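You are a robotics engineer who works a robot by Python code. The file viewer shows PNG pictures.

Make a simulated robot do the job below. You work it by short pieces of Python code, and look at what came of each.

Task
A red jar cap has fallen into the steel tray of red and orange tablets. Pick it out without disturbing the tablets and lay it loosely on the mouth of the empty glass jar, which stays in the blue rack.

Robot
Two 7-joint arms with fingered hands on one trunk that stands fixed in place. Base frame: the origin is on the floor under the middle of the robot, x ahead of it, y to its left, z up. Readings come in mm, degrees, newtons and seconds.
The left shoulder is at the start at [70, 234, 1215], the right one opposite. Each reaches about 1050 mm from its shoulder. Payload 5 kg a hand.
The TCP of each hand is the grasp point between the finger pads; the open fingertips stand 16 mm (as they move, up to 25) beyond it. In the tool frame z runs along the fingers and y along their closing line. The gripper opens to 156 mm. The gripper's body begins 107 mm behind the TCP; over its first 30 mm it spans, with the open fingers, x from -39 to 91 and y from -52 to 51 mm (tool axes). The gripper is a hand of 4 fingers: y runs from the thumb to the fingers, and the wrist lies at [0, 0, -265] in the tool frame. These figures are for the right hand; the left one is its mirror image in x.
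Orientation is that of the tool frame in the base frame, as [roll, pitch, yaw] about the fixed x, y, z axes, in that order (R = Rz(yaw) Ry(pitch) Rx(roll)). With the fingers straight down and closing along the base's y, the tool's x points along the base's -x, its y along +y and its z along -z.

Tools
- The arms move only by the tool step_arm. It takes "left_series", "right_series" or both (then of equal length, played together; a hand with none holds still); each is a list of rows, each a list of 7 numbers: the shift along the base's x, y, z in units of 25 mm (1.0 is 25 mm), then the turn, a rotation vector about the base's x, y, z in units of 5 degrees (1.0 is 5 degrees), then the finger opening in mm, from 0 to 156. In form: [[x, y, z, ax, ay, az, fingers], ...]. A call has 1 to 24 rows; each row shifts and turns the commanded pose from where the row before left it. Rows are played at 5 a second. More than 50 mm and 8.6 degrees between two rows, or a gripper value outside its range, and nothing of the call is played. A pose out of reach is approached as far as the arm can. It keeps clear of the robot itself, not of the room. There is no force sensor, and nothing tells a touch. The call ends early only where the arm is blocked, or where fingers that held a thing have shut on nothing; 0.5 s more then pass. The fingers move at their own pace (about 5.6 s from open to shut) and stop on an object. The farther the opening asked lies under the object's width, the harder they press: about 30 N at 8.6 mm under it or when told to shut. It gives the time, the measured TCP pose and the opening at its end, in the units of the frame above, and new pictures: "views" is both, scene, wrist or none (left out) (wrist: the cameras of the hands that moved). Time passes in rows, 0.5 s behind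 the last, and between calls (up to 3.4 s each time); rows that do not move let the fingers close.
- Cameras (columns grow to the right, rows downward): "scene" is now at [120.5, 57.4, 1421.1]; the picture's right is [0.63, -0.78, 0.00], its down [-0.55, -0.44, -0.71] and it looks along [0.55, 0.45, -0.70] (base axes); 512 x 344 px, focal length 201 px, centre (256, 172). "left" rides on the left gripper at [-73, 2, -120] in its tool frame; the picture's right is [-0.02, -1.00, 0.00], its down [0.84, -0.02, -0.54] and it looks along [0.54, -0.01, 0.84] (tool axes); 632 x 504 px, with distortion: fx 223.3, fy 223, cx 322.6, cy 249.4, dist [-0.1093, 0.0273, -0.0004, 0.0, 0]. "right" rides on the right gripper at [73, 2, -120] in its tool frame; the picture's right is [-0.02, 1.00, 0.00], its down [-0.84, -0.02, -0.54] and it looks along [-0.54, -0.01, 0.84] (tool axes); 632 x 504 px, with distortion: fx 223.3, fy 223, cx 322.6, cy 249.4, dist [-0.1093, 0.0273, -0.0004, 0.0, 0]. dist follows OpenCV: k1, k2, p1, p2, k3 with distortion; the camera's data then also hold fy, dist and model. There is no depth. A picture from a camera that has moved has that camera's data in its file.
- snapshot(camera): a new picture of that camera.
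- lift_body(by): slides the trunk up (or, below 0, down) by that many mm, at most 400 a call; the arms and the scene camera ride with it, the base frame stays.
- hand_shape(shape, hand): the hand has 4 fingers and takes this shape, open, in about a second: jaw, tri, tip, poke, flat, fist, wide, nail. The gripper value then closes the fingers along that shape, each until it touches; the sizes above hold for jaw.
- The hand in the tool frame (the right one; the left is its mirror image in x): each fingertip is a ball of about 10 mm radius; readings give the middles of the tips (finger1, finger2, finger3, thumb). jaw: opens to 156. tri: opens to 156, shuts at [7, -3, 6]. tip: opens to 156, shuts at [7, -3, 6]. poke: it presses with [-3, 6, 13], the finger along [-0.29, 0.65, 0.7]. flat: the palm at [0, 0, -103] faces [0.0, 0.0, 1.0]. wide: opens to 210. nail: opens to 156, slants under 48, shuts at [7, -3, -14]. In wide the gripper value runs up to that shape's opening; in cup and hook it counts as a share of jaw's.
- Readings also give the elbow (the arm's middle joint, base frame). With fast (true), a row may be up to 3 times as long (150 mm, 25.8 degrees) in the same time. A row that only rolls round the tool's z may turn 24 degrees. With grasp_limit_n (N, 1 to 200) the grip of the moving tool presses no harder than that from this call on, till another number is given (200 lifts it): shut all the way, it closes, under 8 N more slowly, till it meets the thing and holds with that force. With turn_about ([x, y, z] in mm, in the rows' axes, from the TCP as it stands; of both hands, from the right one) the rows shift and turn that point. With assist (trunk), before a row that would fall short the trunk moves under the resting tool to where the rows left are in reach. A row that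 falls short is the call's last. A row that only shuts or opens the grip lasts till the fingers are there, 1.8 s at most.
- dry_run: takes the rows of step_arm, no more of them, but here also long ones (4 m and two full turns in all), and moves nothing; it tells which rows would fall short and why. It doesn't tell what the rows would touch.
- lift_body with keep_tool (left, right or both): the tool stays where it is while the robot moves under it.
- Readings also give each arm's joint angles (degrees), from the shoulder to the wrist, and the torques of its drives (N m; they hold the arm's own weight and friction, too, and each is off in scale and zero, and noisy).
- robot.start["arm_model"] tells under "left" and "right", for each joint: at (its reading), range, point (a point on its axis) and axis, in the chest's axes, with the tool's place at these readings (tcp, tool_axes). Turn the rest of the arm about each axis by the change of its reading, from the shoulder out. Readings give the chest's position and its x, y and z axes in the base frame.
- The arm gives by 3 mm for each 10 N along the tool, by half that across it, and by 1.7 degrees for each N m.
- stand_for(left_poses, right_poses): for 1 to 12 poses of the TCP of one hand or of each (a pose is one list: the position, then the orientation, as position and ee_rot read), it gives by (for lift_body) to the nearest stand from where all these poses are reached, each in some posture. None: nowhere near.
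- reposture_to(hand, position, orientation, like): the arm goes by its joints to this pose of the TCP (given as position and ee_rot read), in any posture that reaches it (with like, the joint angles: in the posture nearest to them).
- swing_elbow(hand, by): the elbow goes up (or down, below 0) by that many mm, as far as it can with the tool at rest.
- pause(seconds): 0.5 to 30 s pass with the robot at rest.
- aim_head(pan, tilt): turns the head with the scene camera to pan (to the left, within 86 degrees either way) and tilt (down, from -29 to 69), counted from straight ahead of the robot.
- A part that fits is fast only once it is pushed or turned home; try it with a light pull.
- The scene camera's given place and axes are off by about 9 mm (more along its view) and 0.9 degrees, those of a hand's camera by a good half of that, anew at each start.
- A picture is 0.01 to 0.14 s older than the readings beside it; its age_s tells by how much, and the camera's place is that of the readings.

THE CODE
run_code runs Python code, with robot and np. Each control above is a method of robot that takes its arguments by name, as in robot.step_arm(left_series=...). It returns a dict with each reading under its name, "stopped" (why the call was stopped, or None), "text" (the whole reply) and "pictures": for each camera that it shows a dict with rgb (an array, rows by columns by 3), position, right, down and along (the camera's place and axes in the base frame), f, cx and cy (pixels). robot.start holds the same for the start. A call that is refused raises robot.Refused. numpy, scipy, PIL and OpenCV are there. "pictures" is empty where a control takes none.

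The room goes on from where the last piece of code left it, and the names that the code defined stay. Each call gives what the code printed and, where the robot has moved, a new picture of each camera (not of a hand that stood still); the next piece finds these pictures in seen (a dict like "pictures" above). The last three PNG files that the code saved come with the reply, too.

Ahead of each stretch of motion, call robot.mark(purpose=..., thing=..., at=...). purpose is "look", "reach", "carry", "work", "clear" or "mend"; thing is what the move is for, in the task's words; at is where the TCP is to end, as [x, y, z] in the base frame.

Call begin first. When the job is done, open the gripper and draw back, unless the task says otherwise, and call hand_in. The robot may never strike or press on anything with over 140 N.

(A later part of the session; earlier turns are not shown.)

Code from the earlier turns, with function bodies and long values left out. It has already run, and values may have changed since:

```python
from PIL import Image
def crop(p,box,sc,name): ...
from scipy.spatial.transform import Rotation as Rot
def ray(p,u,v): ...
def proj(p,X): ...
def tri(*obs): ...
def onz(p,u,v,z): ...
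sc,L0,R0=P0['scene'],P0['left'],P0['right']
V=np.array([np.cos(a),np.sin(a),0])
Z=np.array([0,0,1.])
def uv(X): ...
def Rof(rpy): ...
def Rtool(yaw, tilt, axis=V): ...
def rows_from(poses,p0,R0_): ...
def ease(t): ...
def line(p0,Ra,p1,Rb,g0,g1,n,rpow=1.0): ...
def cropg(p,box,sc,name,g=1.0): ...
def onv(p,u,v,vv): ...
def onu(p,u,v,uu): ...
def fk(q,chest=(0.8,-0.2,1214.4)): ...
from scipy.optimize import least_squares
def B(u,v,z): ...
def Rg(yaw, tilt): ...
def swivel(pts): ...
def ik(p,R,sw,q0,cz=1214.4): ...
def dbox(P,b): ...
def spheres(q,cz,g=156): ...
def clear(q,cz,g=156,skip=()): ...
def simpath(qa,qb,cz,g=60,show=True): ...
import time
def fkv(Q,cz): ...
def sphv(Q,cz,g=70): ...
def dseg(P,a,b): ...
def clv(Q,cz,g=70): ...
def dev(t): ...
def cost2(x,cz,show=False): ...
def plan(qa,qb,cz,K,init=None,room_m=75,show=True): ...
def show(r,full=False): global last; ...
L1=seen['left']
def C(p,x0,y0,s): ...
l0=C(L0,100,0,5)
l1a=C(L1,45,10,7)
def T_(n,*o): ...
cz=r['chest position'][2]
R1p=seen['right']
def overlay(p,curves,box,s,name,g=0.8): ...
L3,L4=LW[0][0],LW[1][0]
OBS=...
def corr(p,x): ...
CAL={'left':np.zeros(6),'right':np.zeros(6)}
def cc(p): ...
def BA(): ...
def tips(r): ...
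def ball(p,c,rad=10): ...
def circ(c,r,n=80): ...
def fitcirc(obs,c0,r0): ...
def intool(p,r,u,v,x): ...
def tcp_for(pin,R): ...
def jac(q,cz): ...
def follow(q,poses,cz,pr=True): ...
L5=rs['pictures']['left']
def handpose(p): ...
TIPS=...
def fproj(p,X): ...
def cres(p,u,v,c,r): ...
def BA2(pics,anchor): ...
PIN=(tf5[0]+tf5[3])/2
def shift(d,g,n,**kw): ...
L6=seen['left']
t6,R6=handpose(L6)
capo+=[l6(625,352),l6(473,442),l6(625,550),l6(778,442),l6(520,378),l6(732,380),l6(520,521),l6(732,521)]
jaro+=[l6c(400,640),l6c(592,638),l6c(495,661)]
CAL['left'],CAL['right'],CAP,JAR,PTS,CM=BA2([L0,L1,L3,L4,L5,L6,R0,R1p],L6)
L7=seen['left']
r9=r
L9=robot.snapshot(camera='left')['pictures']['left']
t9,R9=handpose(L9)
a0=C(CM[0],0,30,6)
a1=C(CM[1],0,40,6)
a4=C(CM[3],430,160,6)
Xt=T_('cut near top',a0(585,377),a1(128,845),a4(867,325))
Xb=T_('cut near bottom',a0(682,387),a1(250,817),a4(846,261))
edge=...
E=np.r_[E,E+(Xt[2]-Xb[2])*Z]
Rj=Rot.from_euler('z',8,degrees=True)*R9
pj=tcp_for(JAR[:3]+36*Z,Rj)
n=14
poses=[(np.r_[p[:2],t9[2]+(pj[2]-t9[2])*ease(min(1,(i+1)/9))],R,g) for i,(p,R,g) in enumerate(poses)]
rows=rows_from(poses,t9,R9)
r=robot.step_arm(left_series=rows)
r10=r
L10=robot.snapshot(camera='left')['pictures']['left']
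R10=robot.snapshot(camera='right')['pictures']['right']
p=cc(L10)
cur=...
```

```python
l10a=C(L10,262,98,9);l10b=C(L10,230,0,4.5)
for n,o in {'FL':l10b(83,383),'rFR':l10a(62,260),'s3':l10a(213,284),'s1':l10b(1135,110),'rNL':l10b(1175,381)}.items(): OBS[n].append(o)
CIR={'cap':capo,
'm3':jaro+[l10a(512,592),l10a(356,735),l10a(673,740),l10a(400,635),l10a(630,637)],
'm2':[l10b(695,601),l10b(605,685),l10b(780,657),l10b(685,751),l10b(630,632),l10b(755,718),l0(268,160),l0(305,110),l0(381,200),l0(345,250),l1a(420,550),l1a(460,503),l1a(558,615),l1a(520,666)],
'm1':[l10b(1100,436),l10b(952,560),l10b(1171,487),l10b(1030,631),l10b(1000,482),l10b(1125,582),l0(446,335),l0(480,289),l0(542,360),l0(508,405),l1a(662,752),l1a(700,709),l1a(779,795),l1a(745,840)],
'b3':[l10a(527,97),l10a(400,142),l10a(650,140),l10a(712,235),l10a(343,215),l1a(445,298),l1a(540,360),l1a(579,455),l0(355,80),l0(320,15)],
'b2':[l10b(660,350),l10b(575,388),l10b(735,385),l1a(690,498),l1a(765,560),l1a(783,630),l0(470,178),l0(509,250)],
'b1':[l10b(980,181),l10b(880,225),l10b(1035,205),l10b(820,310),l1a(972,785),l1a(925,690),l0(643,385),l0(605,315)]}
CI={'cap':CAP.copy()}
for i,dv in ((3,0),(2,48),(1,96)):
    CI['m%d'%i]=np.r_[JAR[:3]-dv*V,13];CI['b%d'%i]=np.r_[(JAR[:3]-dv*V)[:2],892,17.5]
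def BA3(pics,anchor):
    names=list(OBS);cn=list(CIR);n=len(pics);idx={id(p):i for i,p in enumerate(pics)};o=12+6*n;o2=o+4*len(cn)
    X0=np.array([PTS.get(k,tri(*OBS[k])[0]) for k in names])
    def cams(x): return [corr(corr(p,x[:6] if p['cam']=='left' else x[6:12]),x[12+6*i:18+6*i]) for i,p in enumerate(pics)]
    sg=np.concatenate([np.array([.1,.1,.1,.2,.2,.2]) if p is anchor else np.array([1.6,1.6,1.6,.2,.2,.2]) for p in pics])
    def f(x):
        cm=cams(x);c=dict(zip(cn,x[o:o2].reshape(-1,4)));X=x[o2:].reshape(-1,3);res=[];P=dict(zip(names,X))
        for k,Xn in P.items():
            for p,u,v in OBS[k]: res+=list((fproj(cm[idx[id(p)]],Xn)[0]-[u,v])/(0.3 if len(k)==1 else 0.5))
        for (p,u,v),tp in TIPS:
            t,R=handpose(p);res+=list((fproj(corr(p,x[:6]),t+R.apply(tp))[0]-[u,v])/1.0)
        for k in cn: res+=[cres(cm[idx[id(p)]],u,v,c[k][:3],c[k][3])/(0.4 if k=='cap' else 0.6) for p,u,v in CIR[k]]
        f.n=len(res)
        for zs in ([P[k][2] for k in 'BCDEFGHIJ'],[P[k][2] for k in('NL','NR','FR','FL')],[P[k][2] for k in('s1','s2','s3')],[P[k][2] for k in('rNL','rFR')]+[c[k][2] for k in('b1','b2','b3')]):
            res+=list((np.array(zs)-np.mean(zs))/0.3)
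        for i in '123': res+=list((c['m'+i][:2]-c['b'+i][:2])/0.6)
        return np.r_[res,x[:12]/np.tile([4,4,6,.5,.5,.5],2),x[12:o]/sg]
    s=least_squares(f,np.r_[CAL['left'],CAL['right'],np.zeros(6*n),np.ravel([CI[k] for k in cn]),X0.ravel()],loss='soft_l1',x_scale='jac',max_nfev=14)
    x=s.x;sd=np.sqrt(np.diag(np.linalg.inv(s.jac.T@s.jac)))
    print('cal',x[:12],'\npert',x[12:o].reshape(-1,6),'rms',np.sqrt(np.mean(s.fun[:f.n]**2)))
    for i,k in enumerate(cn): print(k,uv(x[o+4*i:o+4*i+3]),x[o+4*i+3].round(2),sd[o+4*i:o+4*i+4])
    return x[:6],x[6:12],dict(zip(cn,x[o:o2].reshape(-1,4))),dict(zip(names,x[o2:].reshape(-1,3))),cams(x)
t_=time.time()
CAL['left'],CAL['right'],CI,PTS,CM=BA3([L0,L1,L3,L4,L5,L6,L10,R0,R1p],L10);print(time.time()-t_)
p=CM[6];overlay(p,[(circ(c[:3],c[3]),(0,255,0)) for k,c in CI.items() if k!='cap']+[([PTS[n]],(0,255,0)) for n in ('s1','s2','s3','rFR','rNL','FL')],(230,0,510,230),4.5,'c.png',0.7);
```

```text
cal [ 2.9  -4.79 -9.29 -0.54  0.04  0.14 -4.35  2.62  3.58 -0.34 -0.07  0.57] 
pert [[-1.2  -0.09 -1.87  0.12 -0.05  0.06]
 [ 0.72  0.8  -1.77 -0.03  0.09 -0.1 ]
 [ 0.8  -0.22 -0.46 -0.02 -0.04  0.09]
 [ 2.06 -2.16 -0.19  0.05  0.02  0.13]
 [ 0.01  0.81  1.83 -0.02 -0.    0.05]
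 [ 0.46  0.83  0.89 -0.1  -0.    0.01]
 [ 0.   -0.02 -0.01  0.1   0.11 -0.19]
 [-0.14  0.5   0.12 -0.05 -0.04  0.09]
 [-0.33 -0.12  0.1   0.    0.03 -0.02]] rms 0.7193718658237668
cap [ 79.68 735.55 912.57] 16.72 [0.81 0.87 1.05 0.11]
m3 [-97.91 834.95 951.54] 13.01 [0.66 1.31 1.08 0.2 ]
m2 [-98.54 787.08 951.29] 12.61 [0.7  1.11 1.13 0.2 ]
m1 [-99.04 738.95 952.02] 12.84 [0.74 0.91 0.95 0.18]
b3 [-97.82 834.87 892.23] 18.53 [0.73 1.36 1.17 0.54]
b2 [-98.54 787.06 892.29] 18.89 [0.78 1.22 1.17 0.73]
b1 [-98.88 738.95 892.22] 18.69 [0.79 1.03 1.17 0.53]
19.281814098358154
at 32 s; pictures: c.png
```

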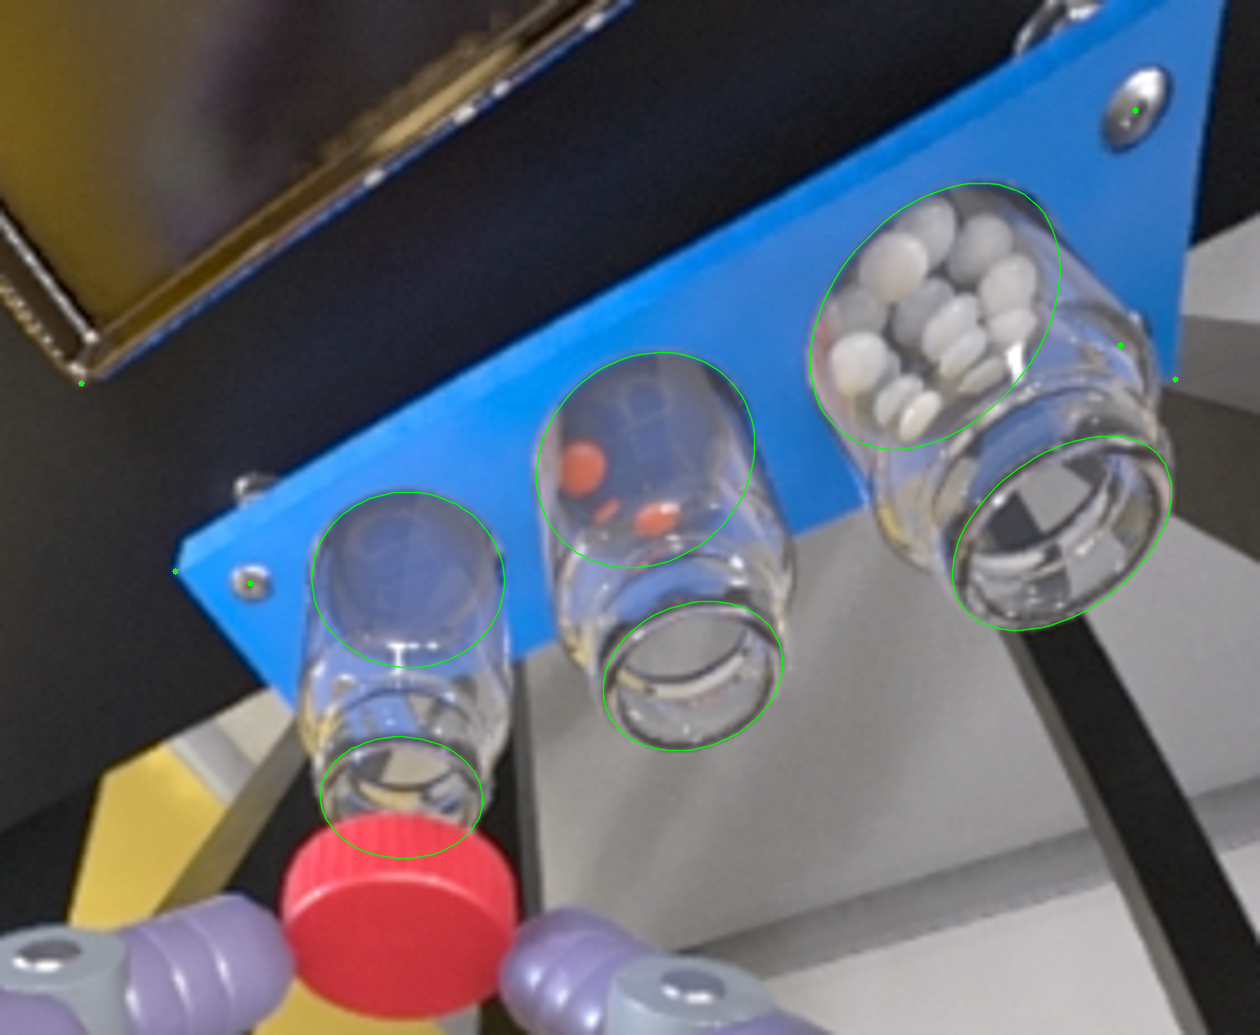

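```python
from scipy.ndimage import map_coordinates,gaussian_filter
t10,R10h=handpose(L10);FW=R10h.apply([1,0,0]);FW[2]=0;FW/=np.linalg.norm(FW);SY=np.cross(FW,Z)
RC=CI['cap'][3]
def cpts(x,ang,dz,fw,rr=None):
    sy=np.cross(fw,Z);Rr=Rot.from_rotvec(np.radians(x[3])*sy+np.radians(x[4])*fw);a=np.radians(np.array(ang,float))[:,None]
    return x[:3]+Rr.apply((rr or RC)*(np.cos(a)*fw+np.sin(a)*sy)-dz*Z)
def fitcap(p,c0,fw,H=11.0,free=True):
    A=np.asarray(p['rgb'],float);x=np.r_[c0,0,0];G=A[...,1]
    sets=[(np.arange(-55,56,6),0,'e'),(np.arange(105,256,6),H,'e'),(np.arange(135,226,6),0,'r')]
    for it in range(3):
        obs=[]
        for ang,dz,kind in sets:
            q=fproj(p,cpts(x,ang,dz,fw));tg=fproj(p,cpts(x,ang+1,dz,fw))-q;tg/=np.linalg.norm(tg,axis=1)[:,None];nn=np.c_[-tg[:,1],tg[:,0]]
            s=np.arange(-2.5,2.51,0.1);pts=[]
            for qi,ni in zip(q,nn):
                def smp(off): P=qi+(s+off)[:,None]*ni;return np.stack([map_coordinates(A[150:260,270:370,c],[P[:,1]-150,P[:,0]-270],order=3) for c in range(3)],1)
                sc_=np.linalg.norm(smp(.5)-smp(-.5),axis=1) if kind=='e' else smp(0)[:,1]
                pts.append(qi+s[sc_.argmax()]*ni)
            obs.append((np.array(pts),nn))
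        def f(y): return np.concatenate([((fproj(p,cpts(y,ang,dz,fw))-P)*nn).sum(1) for (ang,dz,k),(P,nn) in zip(sets,obs)]+[y[3:]*(0.02 if free else 10)])
        s_=least_squares(f,x,loss='soft_l1',f_scale=0.3);x=s_.x
    print('cap',uv(x[:3]),'tilt',x[3:],'rms',np.sqrt(np.mean(s_.fun**2)).round(2));return x
FW6=R6.apply([1,0,0]);FW6[2]=0;FW6/=np.linalg.norm(FW6)
x6=fitcap(CM[5],CI['cap'][:3],FW6);bias=x6[:3]-CI['cap'][:3];print('bias',bias@FW6,bias@np.cross(FW6,Z),bias[2])
c0=onz(CM[6],*l10a(512,1018)[1:],981.5)
x10=fitcap(CM[6],c0,FW)
e=CI['m3'][:3]-x10[:3];print('mouth - cap top: fw',e@FW,'side',e@SY,'z',e[2])
tf10=np.array(r10['left_fingertips']);pin=t10+R10h.apply((tf10[0]+tf10[3])/2);e=x10[:3]-pin;print('cap top - pinch',e@FW,e@SY,e[2])
an=np.arange(0,361,5)
Image.fromarray(np.hstack([overlay(p,[(cpts(x,an,0,fw),(0,255,0)),(cpts(x,an,11,fw),(0,255,255))],(280,155,360,235),8,None,0.7) for p,x,fw in((CM[5],x6,FW6),(CM[6],x10,FW))])).save('a.png')
```

```text
cap [ 80.02 735.52 913.1 ] tilt [-1.75 -0.06] rms 0.28
bias -0.2825093266928256 0.19538481740595665 0.5345880653494532
cap [-96.74 834.01 984.12] tilt [-1.19  1.53] rms 0.44
mouth - cap top: fw 1.4946252861543834 side 0.17404286986464085 z -32.57773056998565
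cap top - pinch -1.8136802740322657 -0.2891707684648864 -0.1869567338875413
at 32 s; pictures: a.png
```

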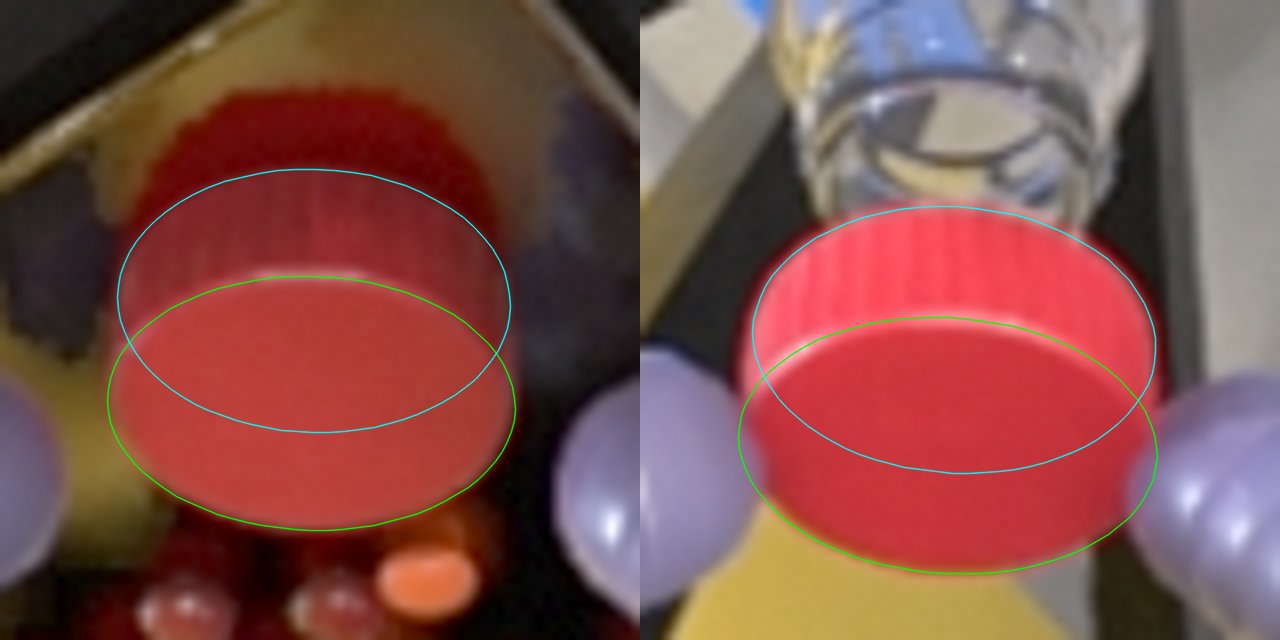

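```python
def resect(p,obs):
    def f(x):
        q=corr(cc(p),x);return np.r_[np.concatenate([(fproj(q,PTS[k])[0]-o[1:])/0.4 for k,o in obs.items()]),x/np.array([2,2,2,.2,.2,.2])]
    s=least_squares(f,np.zeros(6),loss='soft_l1');print('resect',s.x,np.sqrt(np.mean(s.fun[:-6]**2)).round(2));return corr(cc(p),s.x)
l7=C(L7,235,135,7)
A=np.asarray(L7['rgb'],float).sum(2)[160:171,405:416];A=np.maximum(0,A-np.median(A)-20);sp=(L7,405+(A.sum(0)@np.arange(11))/A.sum(),160+(A.sum(1)@np.arange(11))/A.sum());print(sp[1:])
c7=resect(L7,{'NR':l7(697,99),'C':l7(689,694),'D':l7(637,775),'E':l7(660,814),'F':l7(752,831),'J':l7(239,810),'speck':sp})
x7=fitcap(c7,CI['cap'][:3],FW6);e=x7[:3]-CI['cap'][:3];print('fit - known',e@FW6,e@np.cross(FW6,Z),e[2])
def tocam(p,X): return np.array([p['right'],p['down'],p['along']])@(X-p['position'])
print('in cam: known at grip',tocam(c7,CI['cap'][:3]),'fit at grip',tocam(c7,x7[:3]),'fit now',tocam(CM[6],x10[:3]))
Image.fromarray(np.hstack([overlay(p,[],(280,170,360,235),5,None,0.6) for p in (L7,L9,L10)])).save('a.png')
```

```text
(np.float64(409.89302325581394), np.float64(164.9922480620155))
resect [-0.79  0.43  0.33 -0.04  0.07  0.03] 0.32
cap [ 80.18 735.24 912.77] tilt [-1.26 -0.14] rms 0.35
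fit - known -0.5819438826965962 0.07623934880387186 0.20308293074958783
in cam: known at grip [ -2.64 -23.03 142.  ] fit at grip [ -2.71 -23.14 141.39] fit now [ -3.01 -24.17 142.73]
at 32 s; pictures: a.png
```

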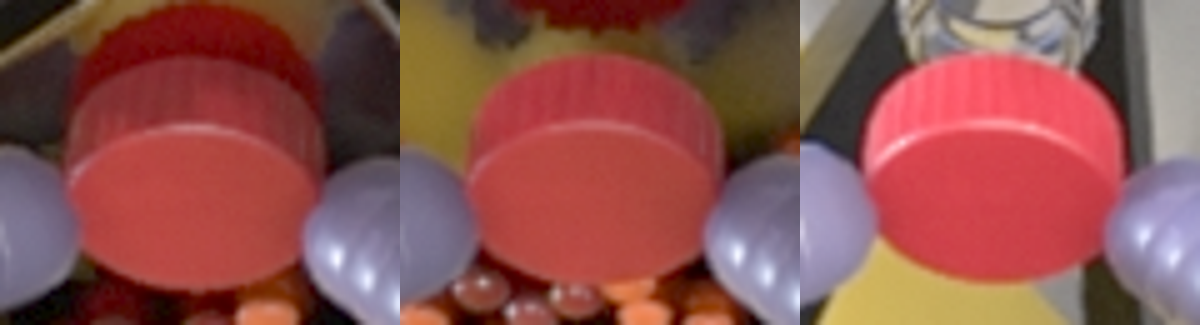

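```python
CAPC=tocam(CM[6],x10[:3])+np.array([0,0,0.4])
robot.mark(purpose="carry",thing="red jar cap",at=(t10+1.2*FW-28*Z).round(1).tolist())
r=shift(1.2*FW+0.2*SY-19*Z,24,5);show(r);r11=r
L11=robot.snapshot(camera='left')['pictures']['left'];L11['cam']='left'
cropg(L11,(260,105,370,235),9,'a.png',0.7)
p=cc(L11);overlay(p,[(circ(c[:3],c[3]),(0,255,0)) for k,c in CI.items() if k!='cap']+[([PTS[n]],(0,255,0)) for n in ('s1','s2','s3','rFR','rNL','FL')],(230,10,520,230),4.5,'c.png',0.7);
cropg(L11,(230,10,520,200),4.5,'b.png',0.7)
```

```text
stopped None
clock 33.1
left_position [503.8, 684.5, 982.3]
left_ee_rot [179.9, -27.7, 104.3]
left_gripper_width 27.2
left_fingertips [[-21.8, 24.0, 7.1], [22.1, 20.1, 5.0], [22.2, -19.0, 5.0], [-23.4, -23.0, 7.2]]
left_joint angles [17.2, 14.4, 24.1, 86.4, -21.9, -100.6, -18.3]
left_joint torques [18.51, 13.65, 1.19, 11.54, -1.78, 0.34, -0.21]
chest position [-0.3, -0.4, 1401.2]
uv [-113.09  842.36  982.3 ] elbow [ -87.66  378.69 1087.9 ] sw 2 [(19, 'sidetop3', 'palm'), (28, 'sidetop2', 'palm'), (35, 'leg', 'elbow')]
at 33 s; pictures: scene, left, a.png, c.png, b.png
```

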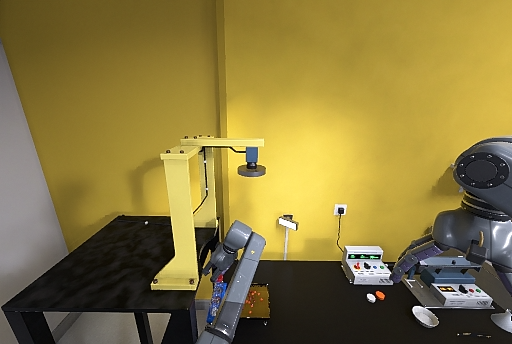

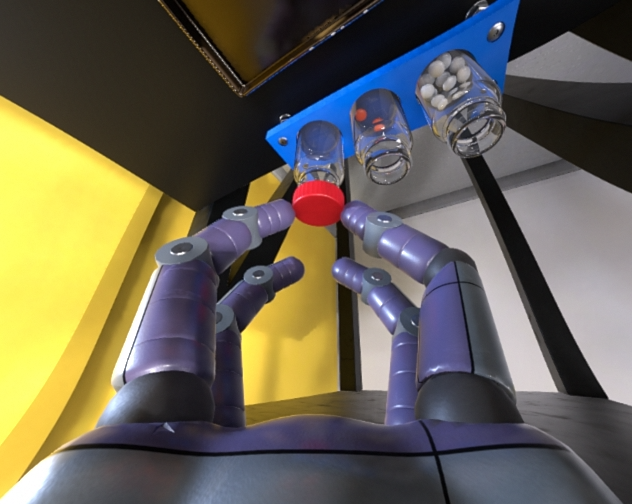

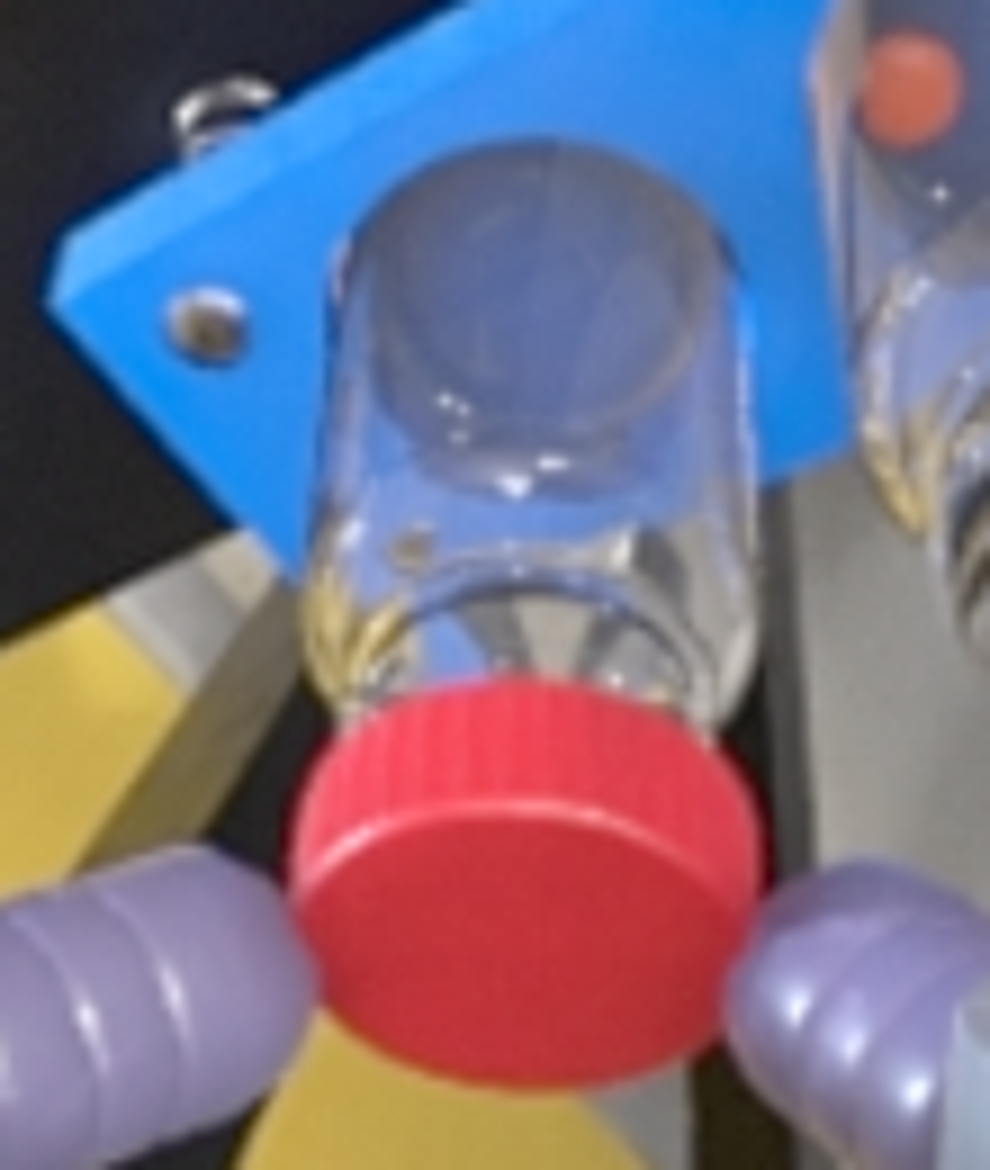

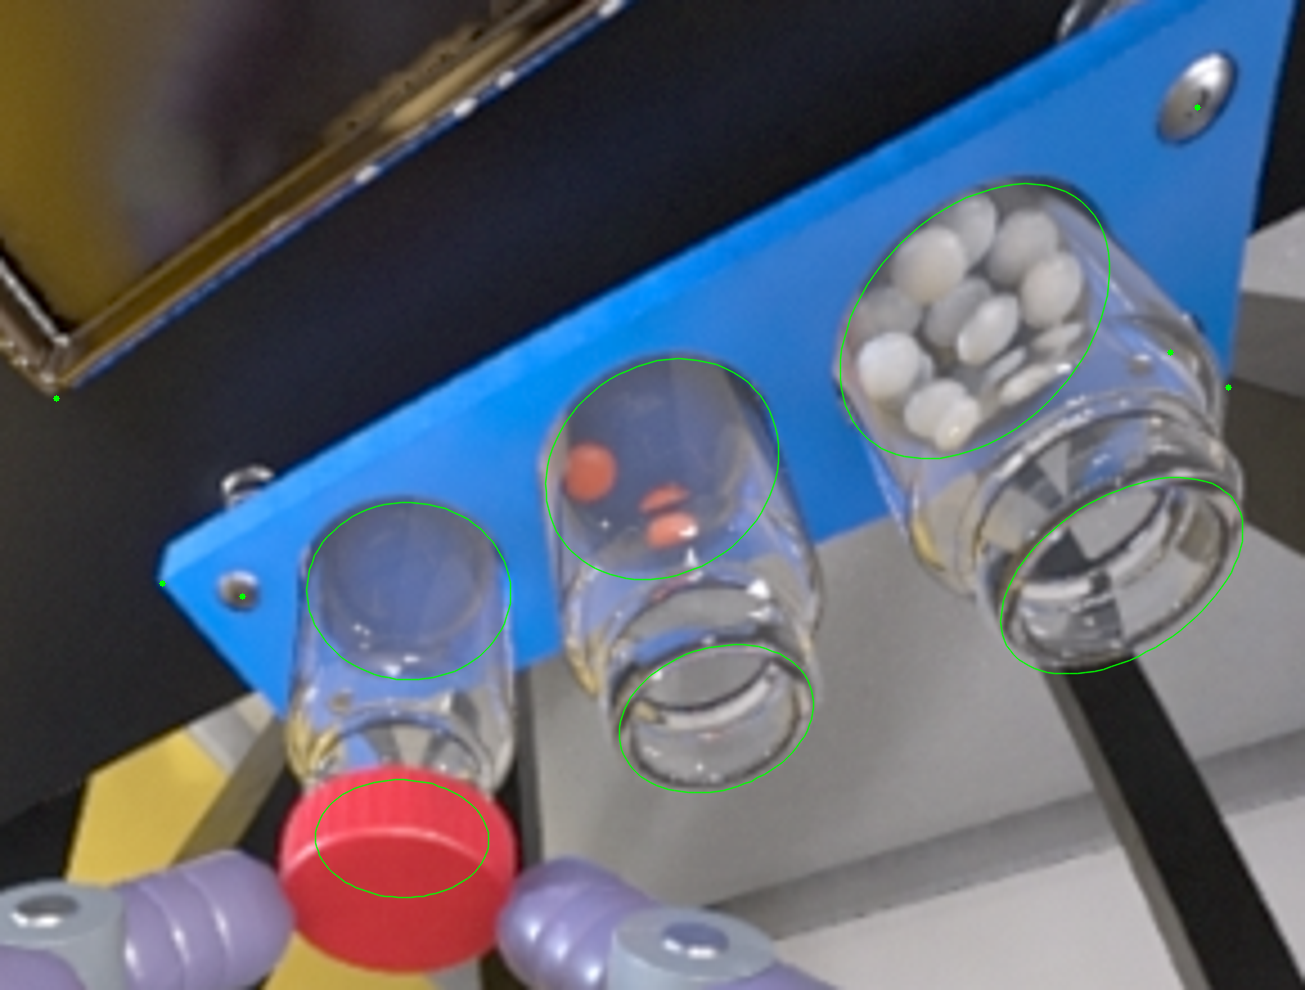

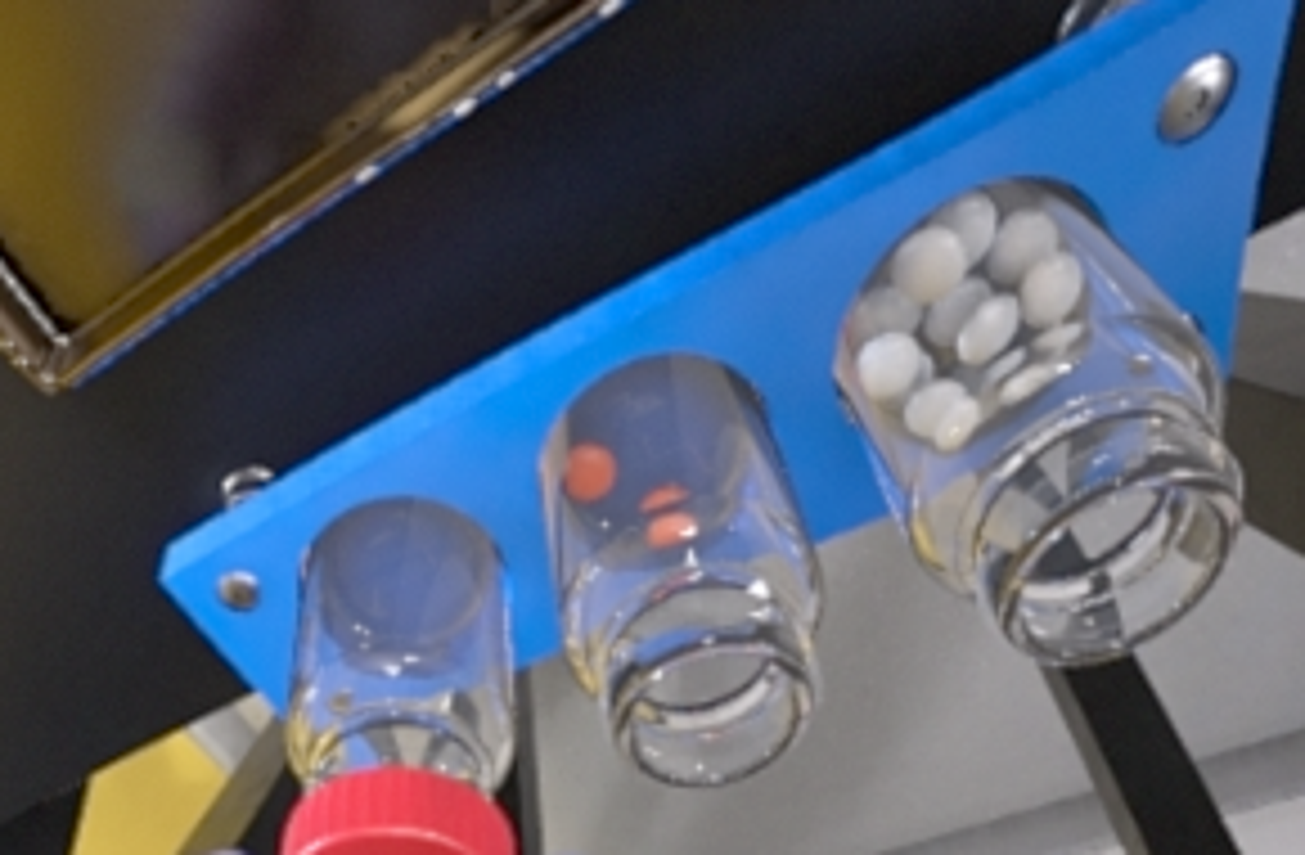

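```python
l11a=C(L11,260,105,9);l11b=C(L11,230,10,4.5)
c11=resect(L11,{'FL':l11b(54,395),'rFR':l11a(45,303),'s3':l11a(207,326),'s1':l11b(1197,99),'rNL':l11b(1228,382)})
def fromcam(p,c): return p['position']+np.array([p['right'],p['down'],p['along']]).T@c
def offs(p):
    e=CI['m3'][:3]-fromcam(p,CAPC);print('mouth - cap top: fw %.2f side %.2f z %.2f'%(e@FW,e@SY,e[2]));return e
e=offs(c11);x11=fitcap(c11,fromcam(c11,CAPC),FW);print(tocam(c11,x11[:3]),CAPC)
```

```text
resect [ 0.42  0.21  0.33 -0.09 -0.01  0.02] 0.67
mouth - cap top: fw 0.28 side 0.13 z -13.84
cap [-96.64 834.4  965.92] tilt [-1.72  2.53] rms 0.46
[ -3.33 -24.21 141.92] [ -3.01 -24.17 143.13]
at 33 s; pictures: none, as the robot has not moved
```

```python
r=shift(0.5*FW-7*Z,24,4);show(r);r12=r
L12=robot.snapshot(camera='left')['pictures']['left'];L12['cam']='left'
cropg(L12,(260,105,370,235),9,'a.png',0.7)
cropg(L12,(230,10,530,200),4.5,'b.png',0.7)
```

```text
stopped None
clock 34.4
left_position [503.6, 686.8, 975.1]
left_ee_rot [179.9, -27.7, 104.3]
left_gripper_width 25.7
left_fingertips [[-22.4, 24.6, 7.4], [22.1, 20.1, 5.0], [22.2, -19.0, 5.0], [-22.3, -23.5, 6.7]]
left_joint angles [16.9, 14.4, 24.2, 85.8, -21.8, -99.8, -18.0]
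left_joint torques [18.77, 13.31, 1.48, 11.99, -1.77, 0.21, -0.23]
chest position [-0.5, -0.4, 1401.2]
uv [-114.83  843.87  975.1 ] elbow [ -89.75  376.67 1086.7 ] sw 2 [(19, 'sidetop3', 'palm'), (28, 'sidetop2', 'palm'), (34, 'leg', 'elbow')]
at 34 s; pictures: scene, left, a.png, b.png
```

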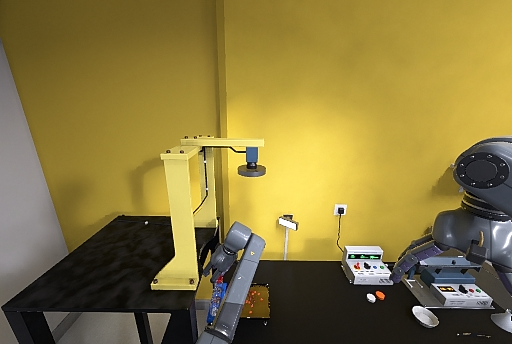

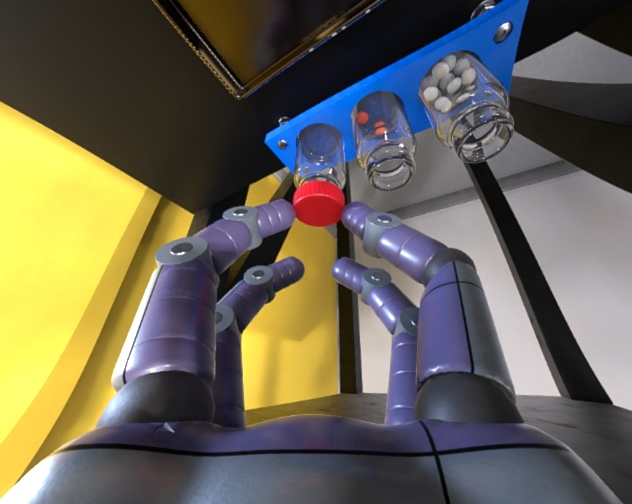

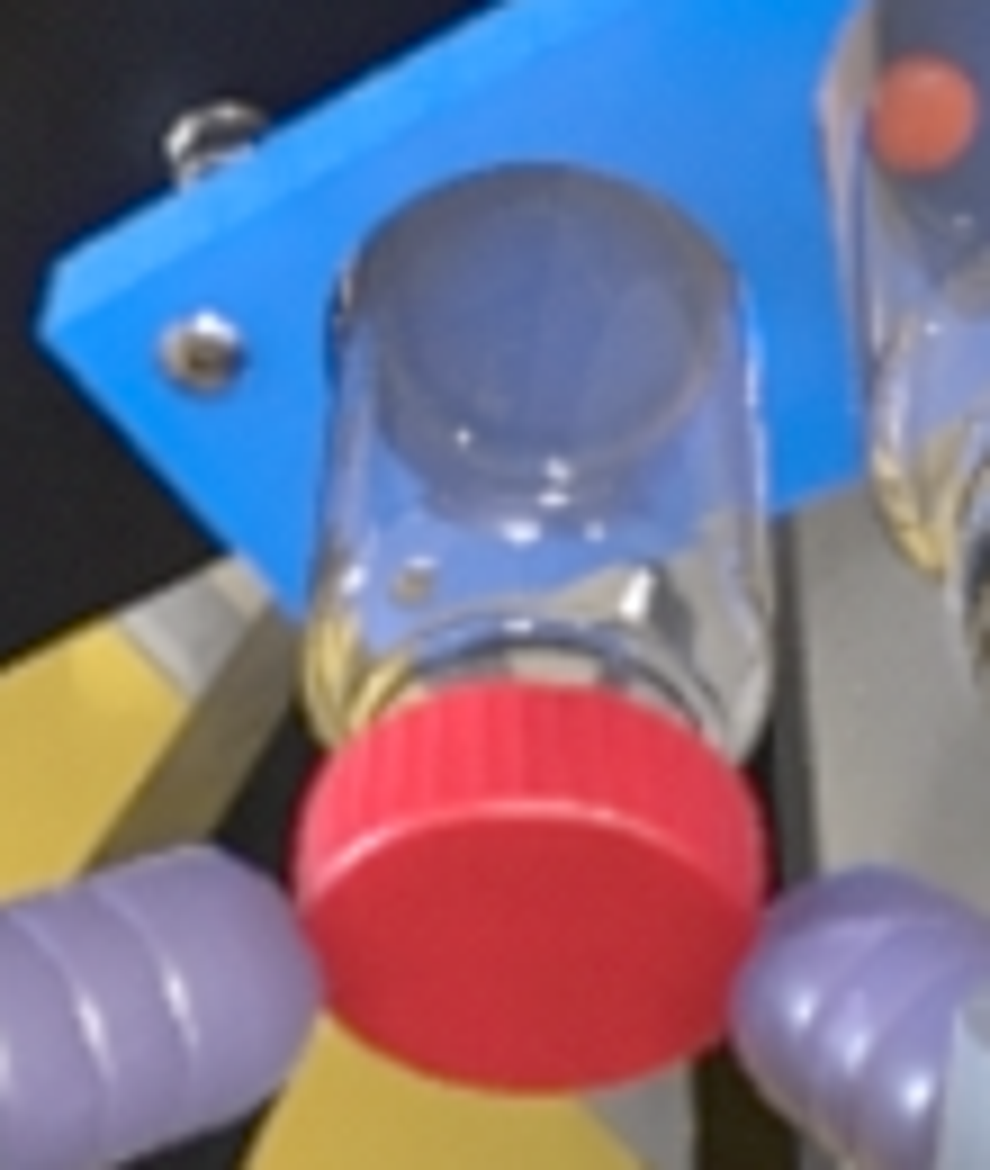

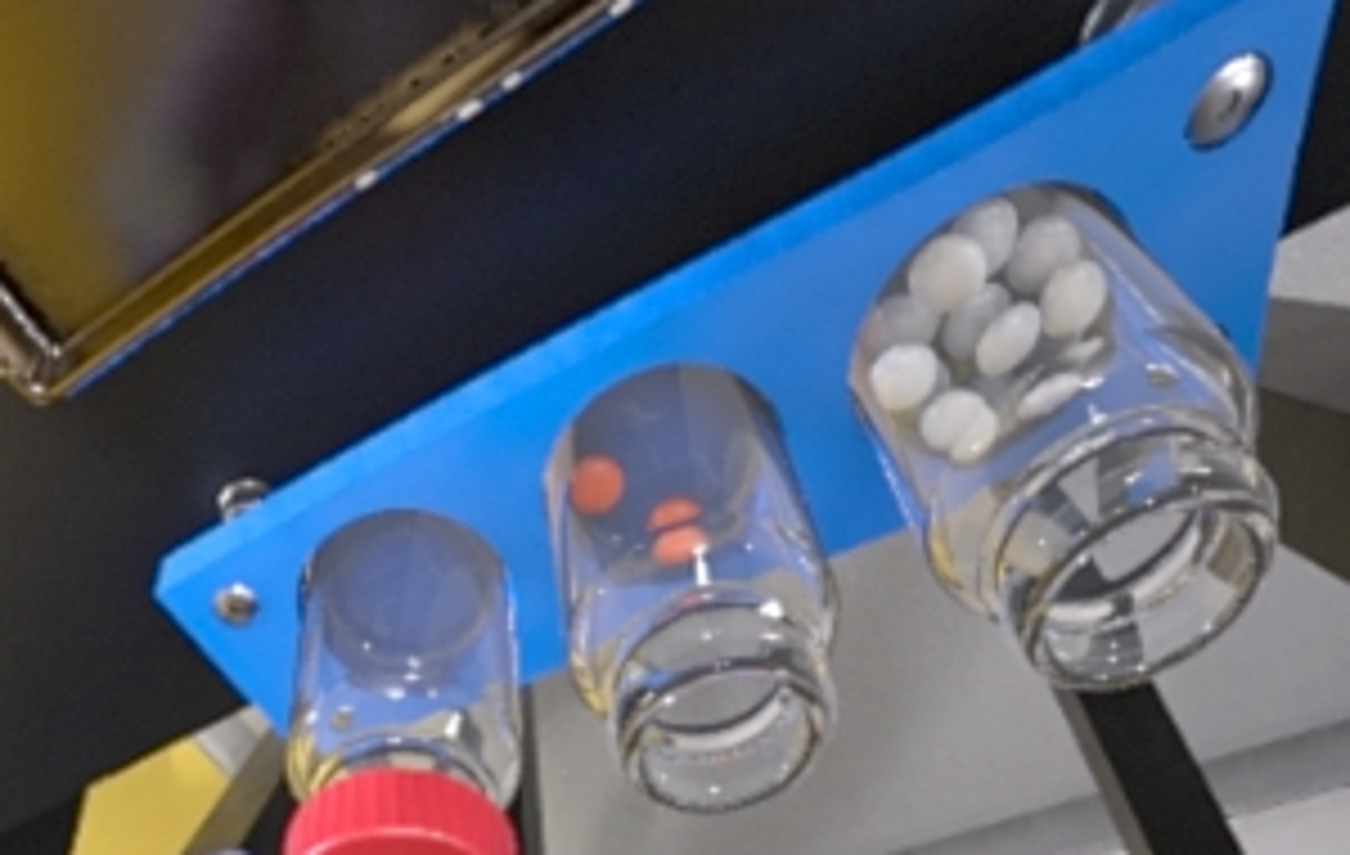

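```python
l12a=C(L12,260,105,9);l12b=C(L12,230,10,4.5)
c12=resect(L12,{'FL':l12b(43,407),'rFR':l12a(36,328),'s3':l12a(203,352),'s1':l12b(1229,102),'rNL':l12b(1254,388)})
e=offs(c12);x12=fitcap(c12,fromcam(c12,CAPC),FW);print(tocam(c12,x12[:3]),CAPC)
```

```text
resect [-0.42  0.35  0.38 -0.21 -0.05  0.03] 1.0
mouth - cap top: fw -1.03 side -0.14 z -8.04
cap [-98.06 835.01 960.07] tilt [-1.32  0.81] rms 0.77
[ -2.83 -24.15 142.14] [ -3.01 -24.17 143.13]
at 34 s; pictures: none, as the robot has not moved
```

```python
r=shift(-0.5*FW-3.5*Z,24,3);show(r);r13=r
L13=robot.snapshot(camera='left')['pictures']['left'];L13['cam']='left'
cropg(L13,(260,105,370,235),9,'a.png',0.7)
cropg(L13,(230,10,530,200),4.5,'b.png',0.7)
```

```text
stopped None
clock 35.4
left_position [505.0, 686.7, 974.2]
left_ee_rot [179.9, -27.7, 104.3]
left_gripper_width 27.4
left_fingertips [[-22.7, 24.0, 5.6], [22.0, 18.6, 4.7], [21.6, -17.8, 4.1], [-21.9, -23.1, 6.1]]
left_joint angles [17.0, 14.3, 24.2, 85.5, -21.8, -99.6, -17.8]
left_joint torques [16.9, 11.09, 1.34, 10.55, -0.99, 0.21, -0.2]
chest position [-0.8, -0.7, 1401.3]
uv [-113.76  844.77  974.2 ] elbow [ -89.75  376.67 1086.7 ] sw 2 [(20, 'sidetop3', 'palm'), (29, 'sidetop2', 'palm'), (35, 'leg', 'elbow')]
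at 35 s; pictures: scene, a.png, b.png
```

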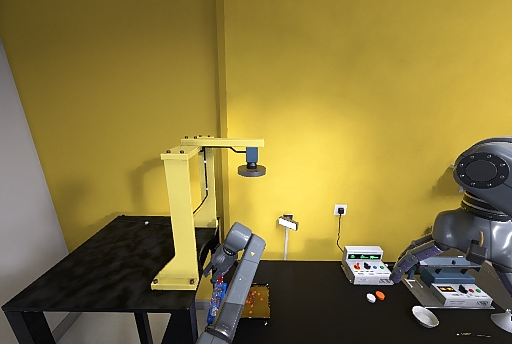

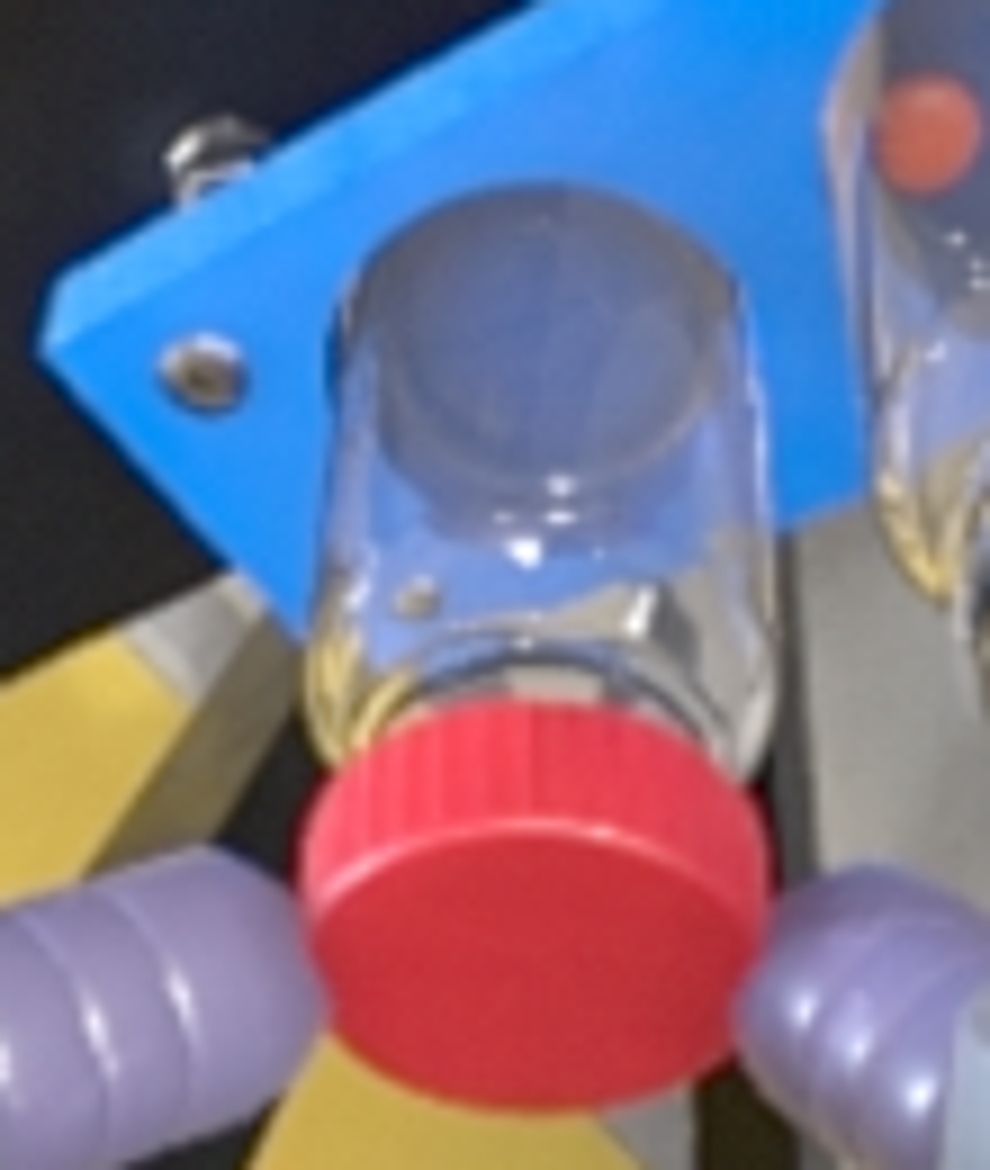

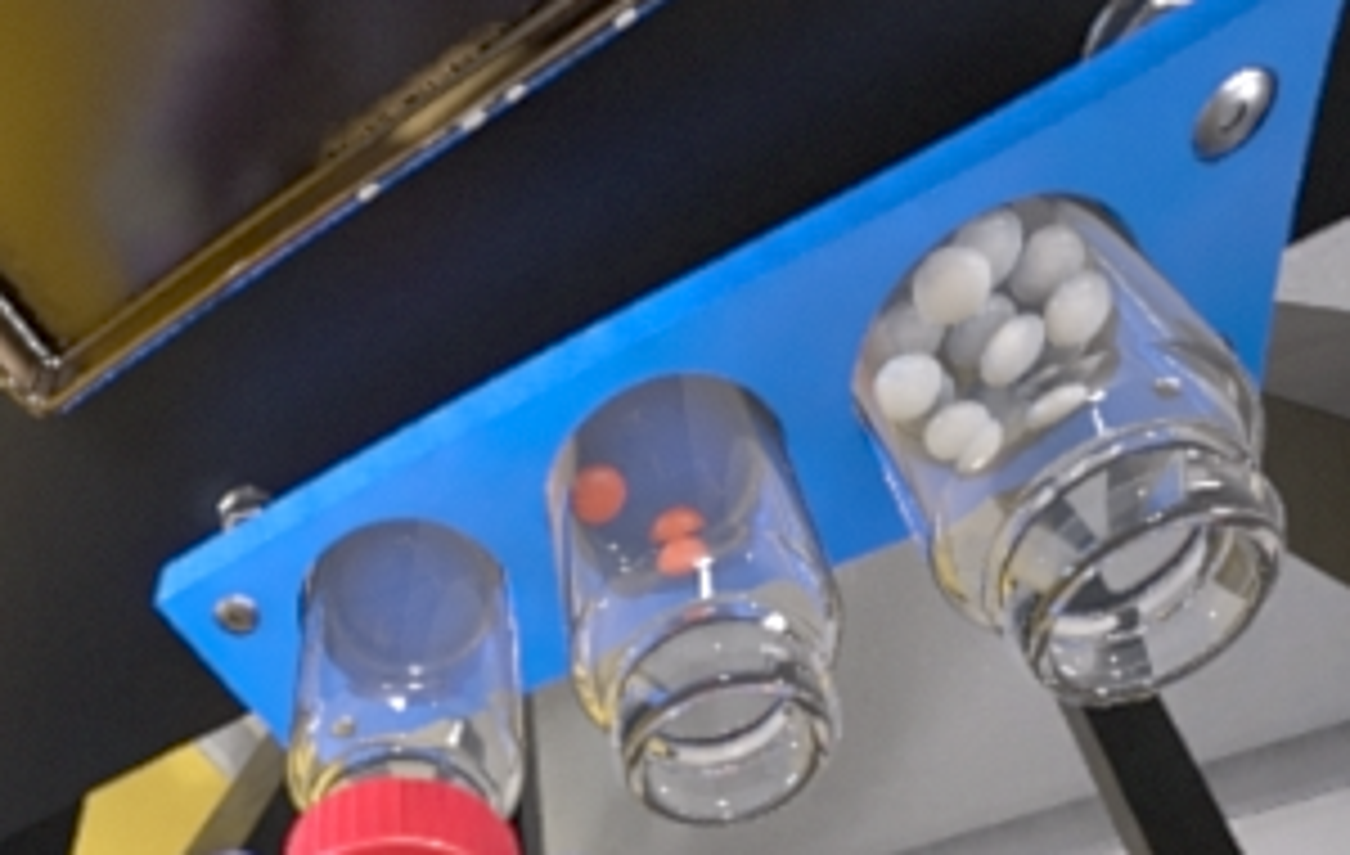

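```python
t13=np.array(r13['left_position']);R13=Rof(r13['left_ee_rot'])
pend=t13+45*Z-105*FW
robot.mark(purpose="clear",thing="red jar cap",at=pend.round(1).tolist())
r=robot.step_arm(left_series=[[0,0,0.06,0,0,0,36],[0,0,0,0,0,0,44]]);show(r)
L14=robot.snapshot(camera='left')['pictures']['left'];L14['cam']='left'
cropg(L14,(260,105,380,245),8,'a.png',0.7)
```

```text
stopped None
clock 36.8
left_position [505.3, 686.7, 973.8]
left_ee_rot [179.9, -27.7, 104.3]
left_gripper_width 44.4
left_fingertips [[-21.3, 31.3, 6.6], [21.8, 31.5, 6.0], [23.0, -30.8, 5.6], [-21.8, -31.7, 5.9]]
left_joint angles [16.9, 14.3, 24.1, 85.5, -21.8, -99.6, -17.8]
left_joint torques [18.55, 13.59, 1.53, 12.08, -1.82, 0.23, -0.21]
chest position [-0.3, -0.3, 1401.2]
uv [-113.54  844.98  973.8 ] elbow [ -86.07  376.75 1086.5 ] sw 2 [(21, 'sidetop3', 'palm'), (30, 'sidetop2', 'palm'), (35, 'leg', 'elbow')]
at 37 s; pictures: scene, left, a.png
```

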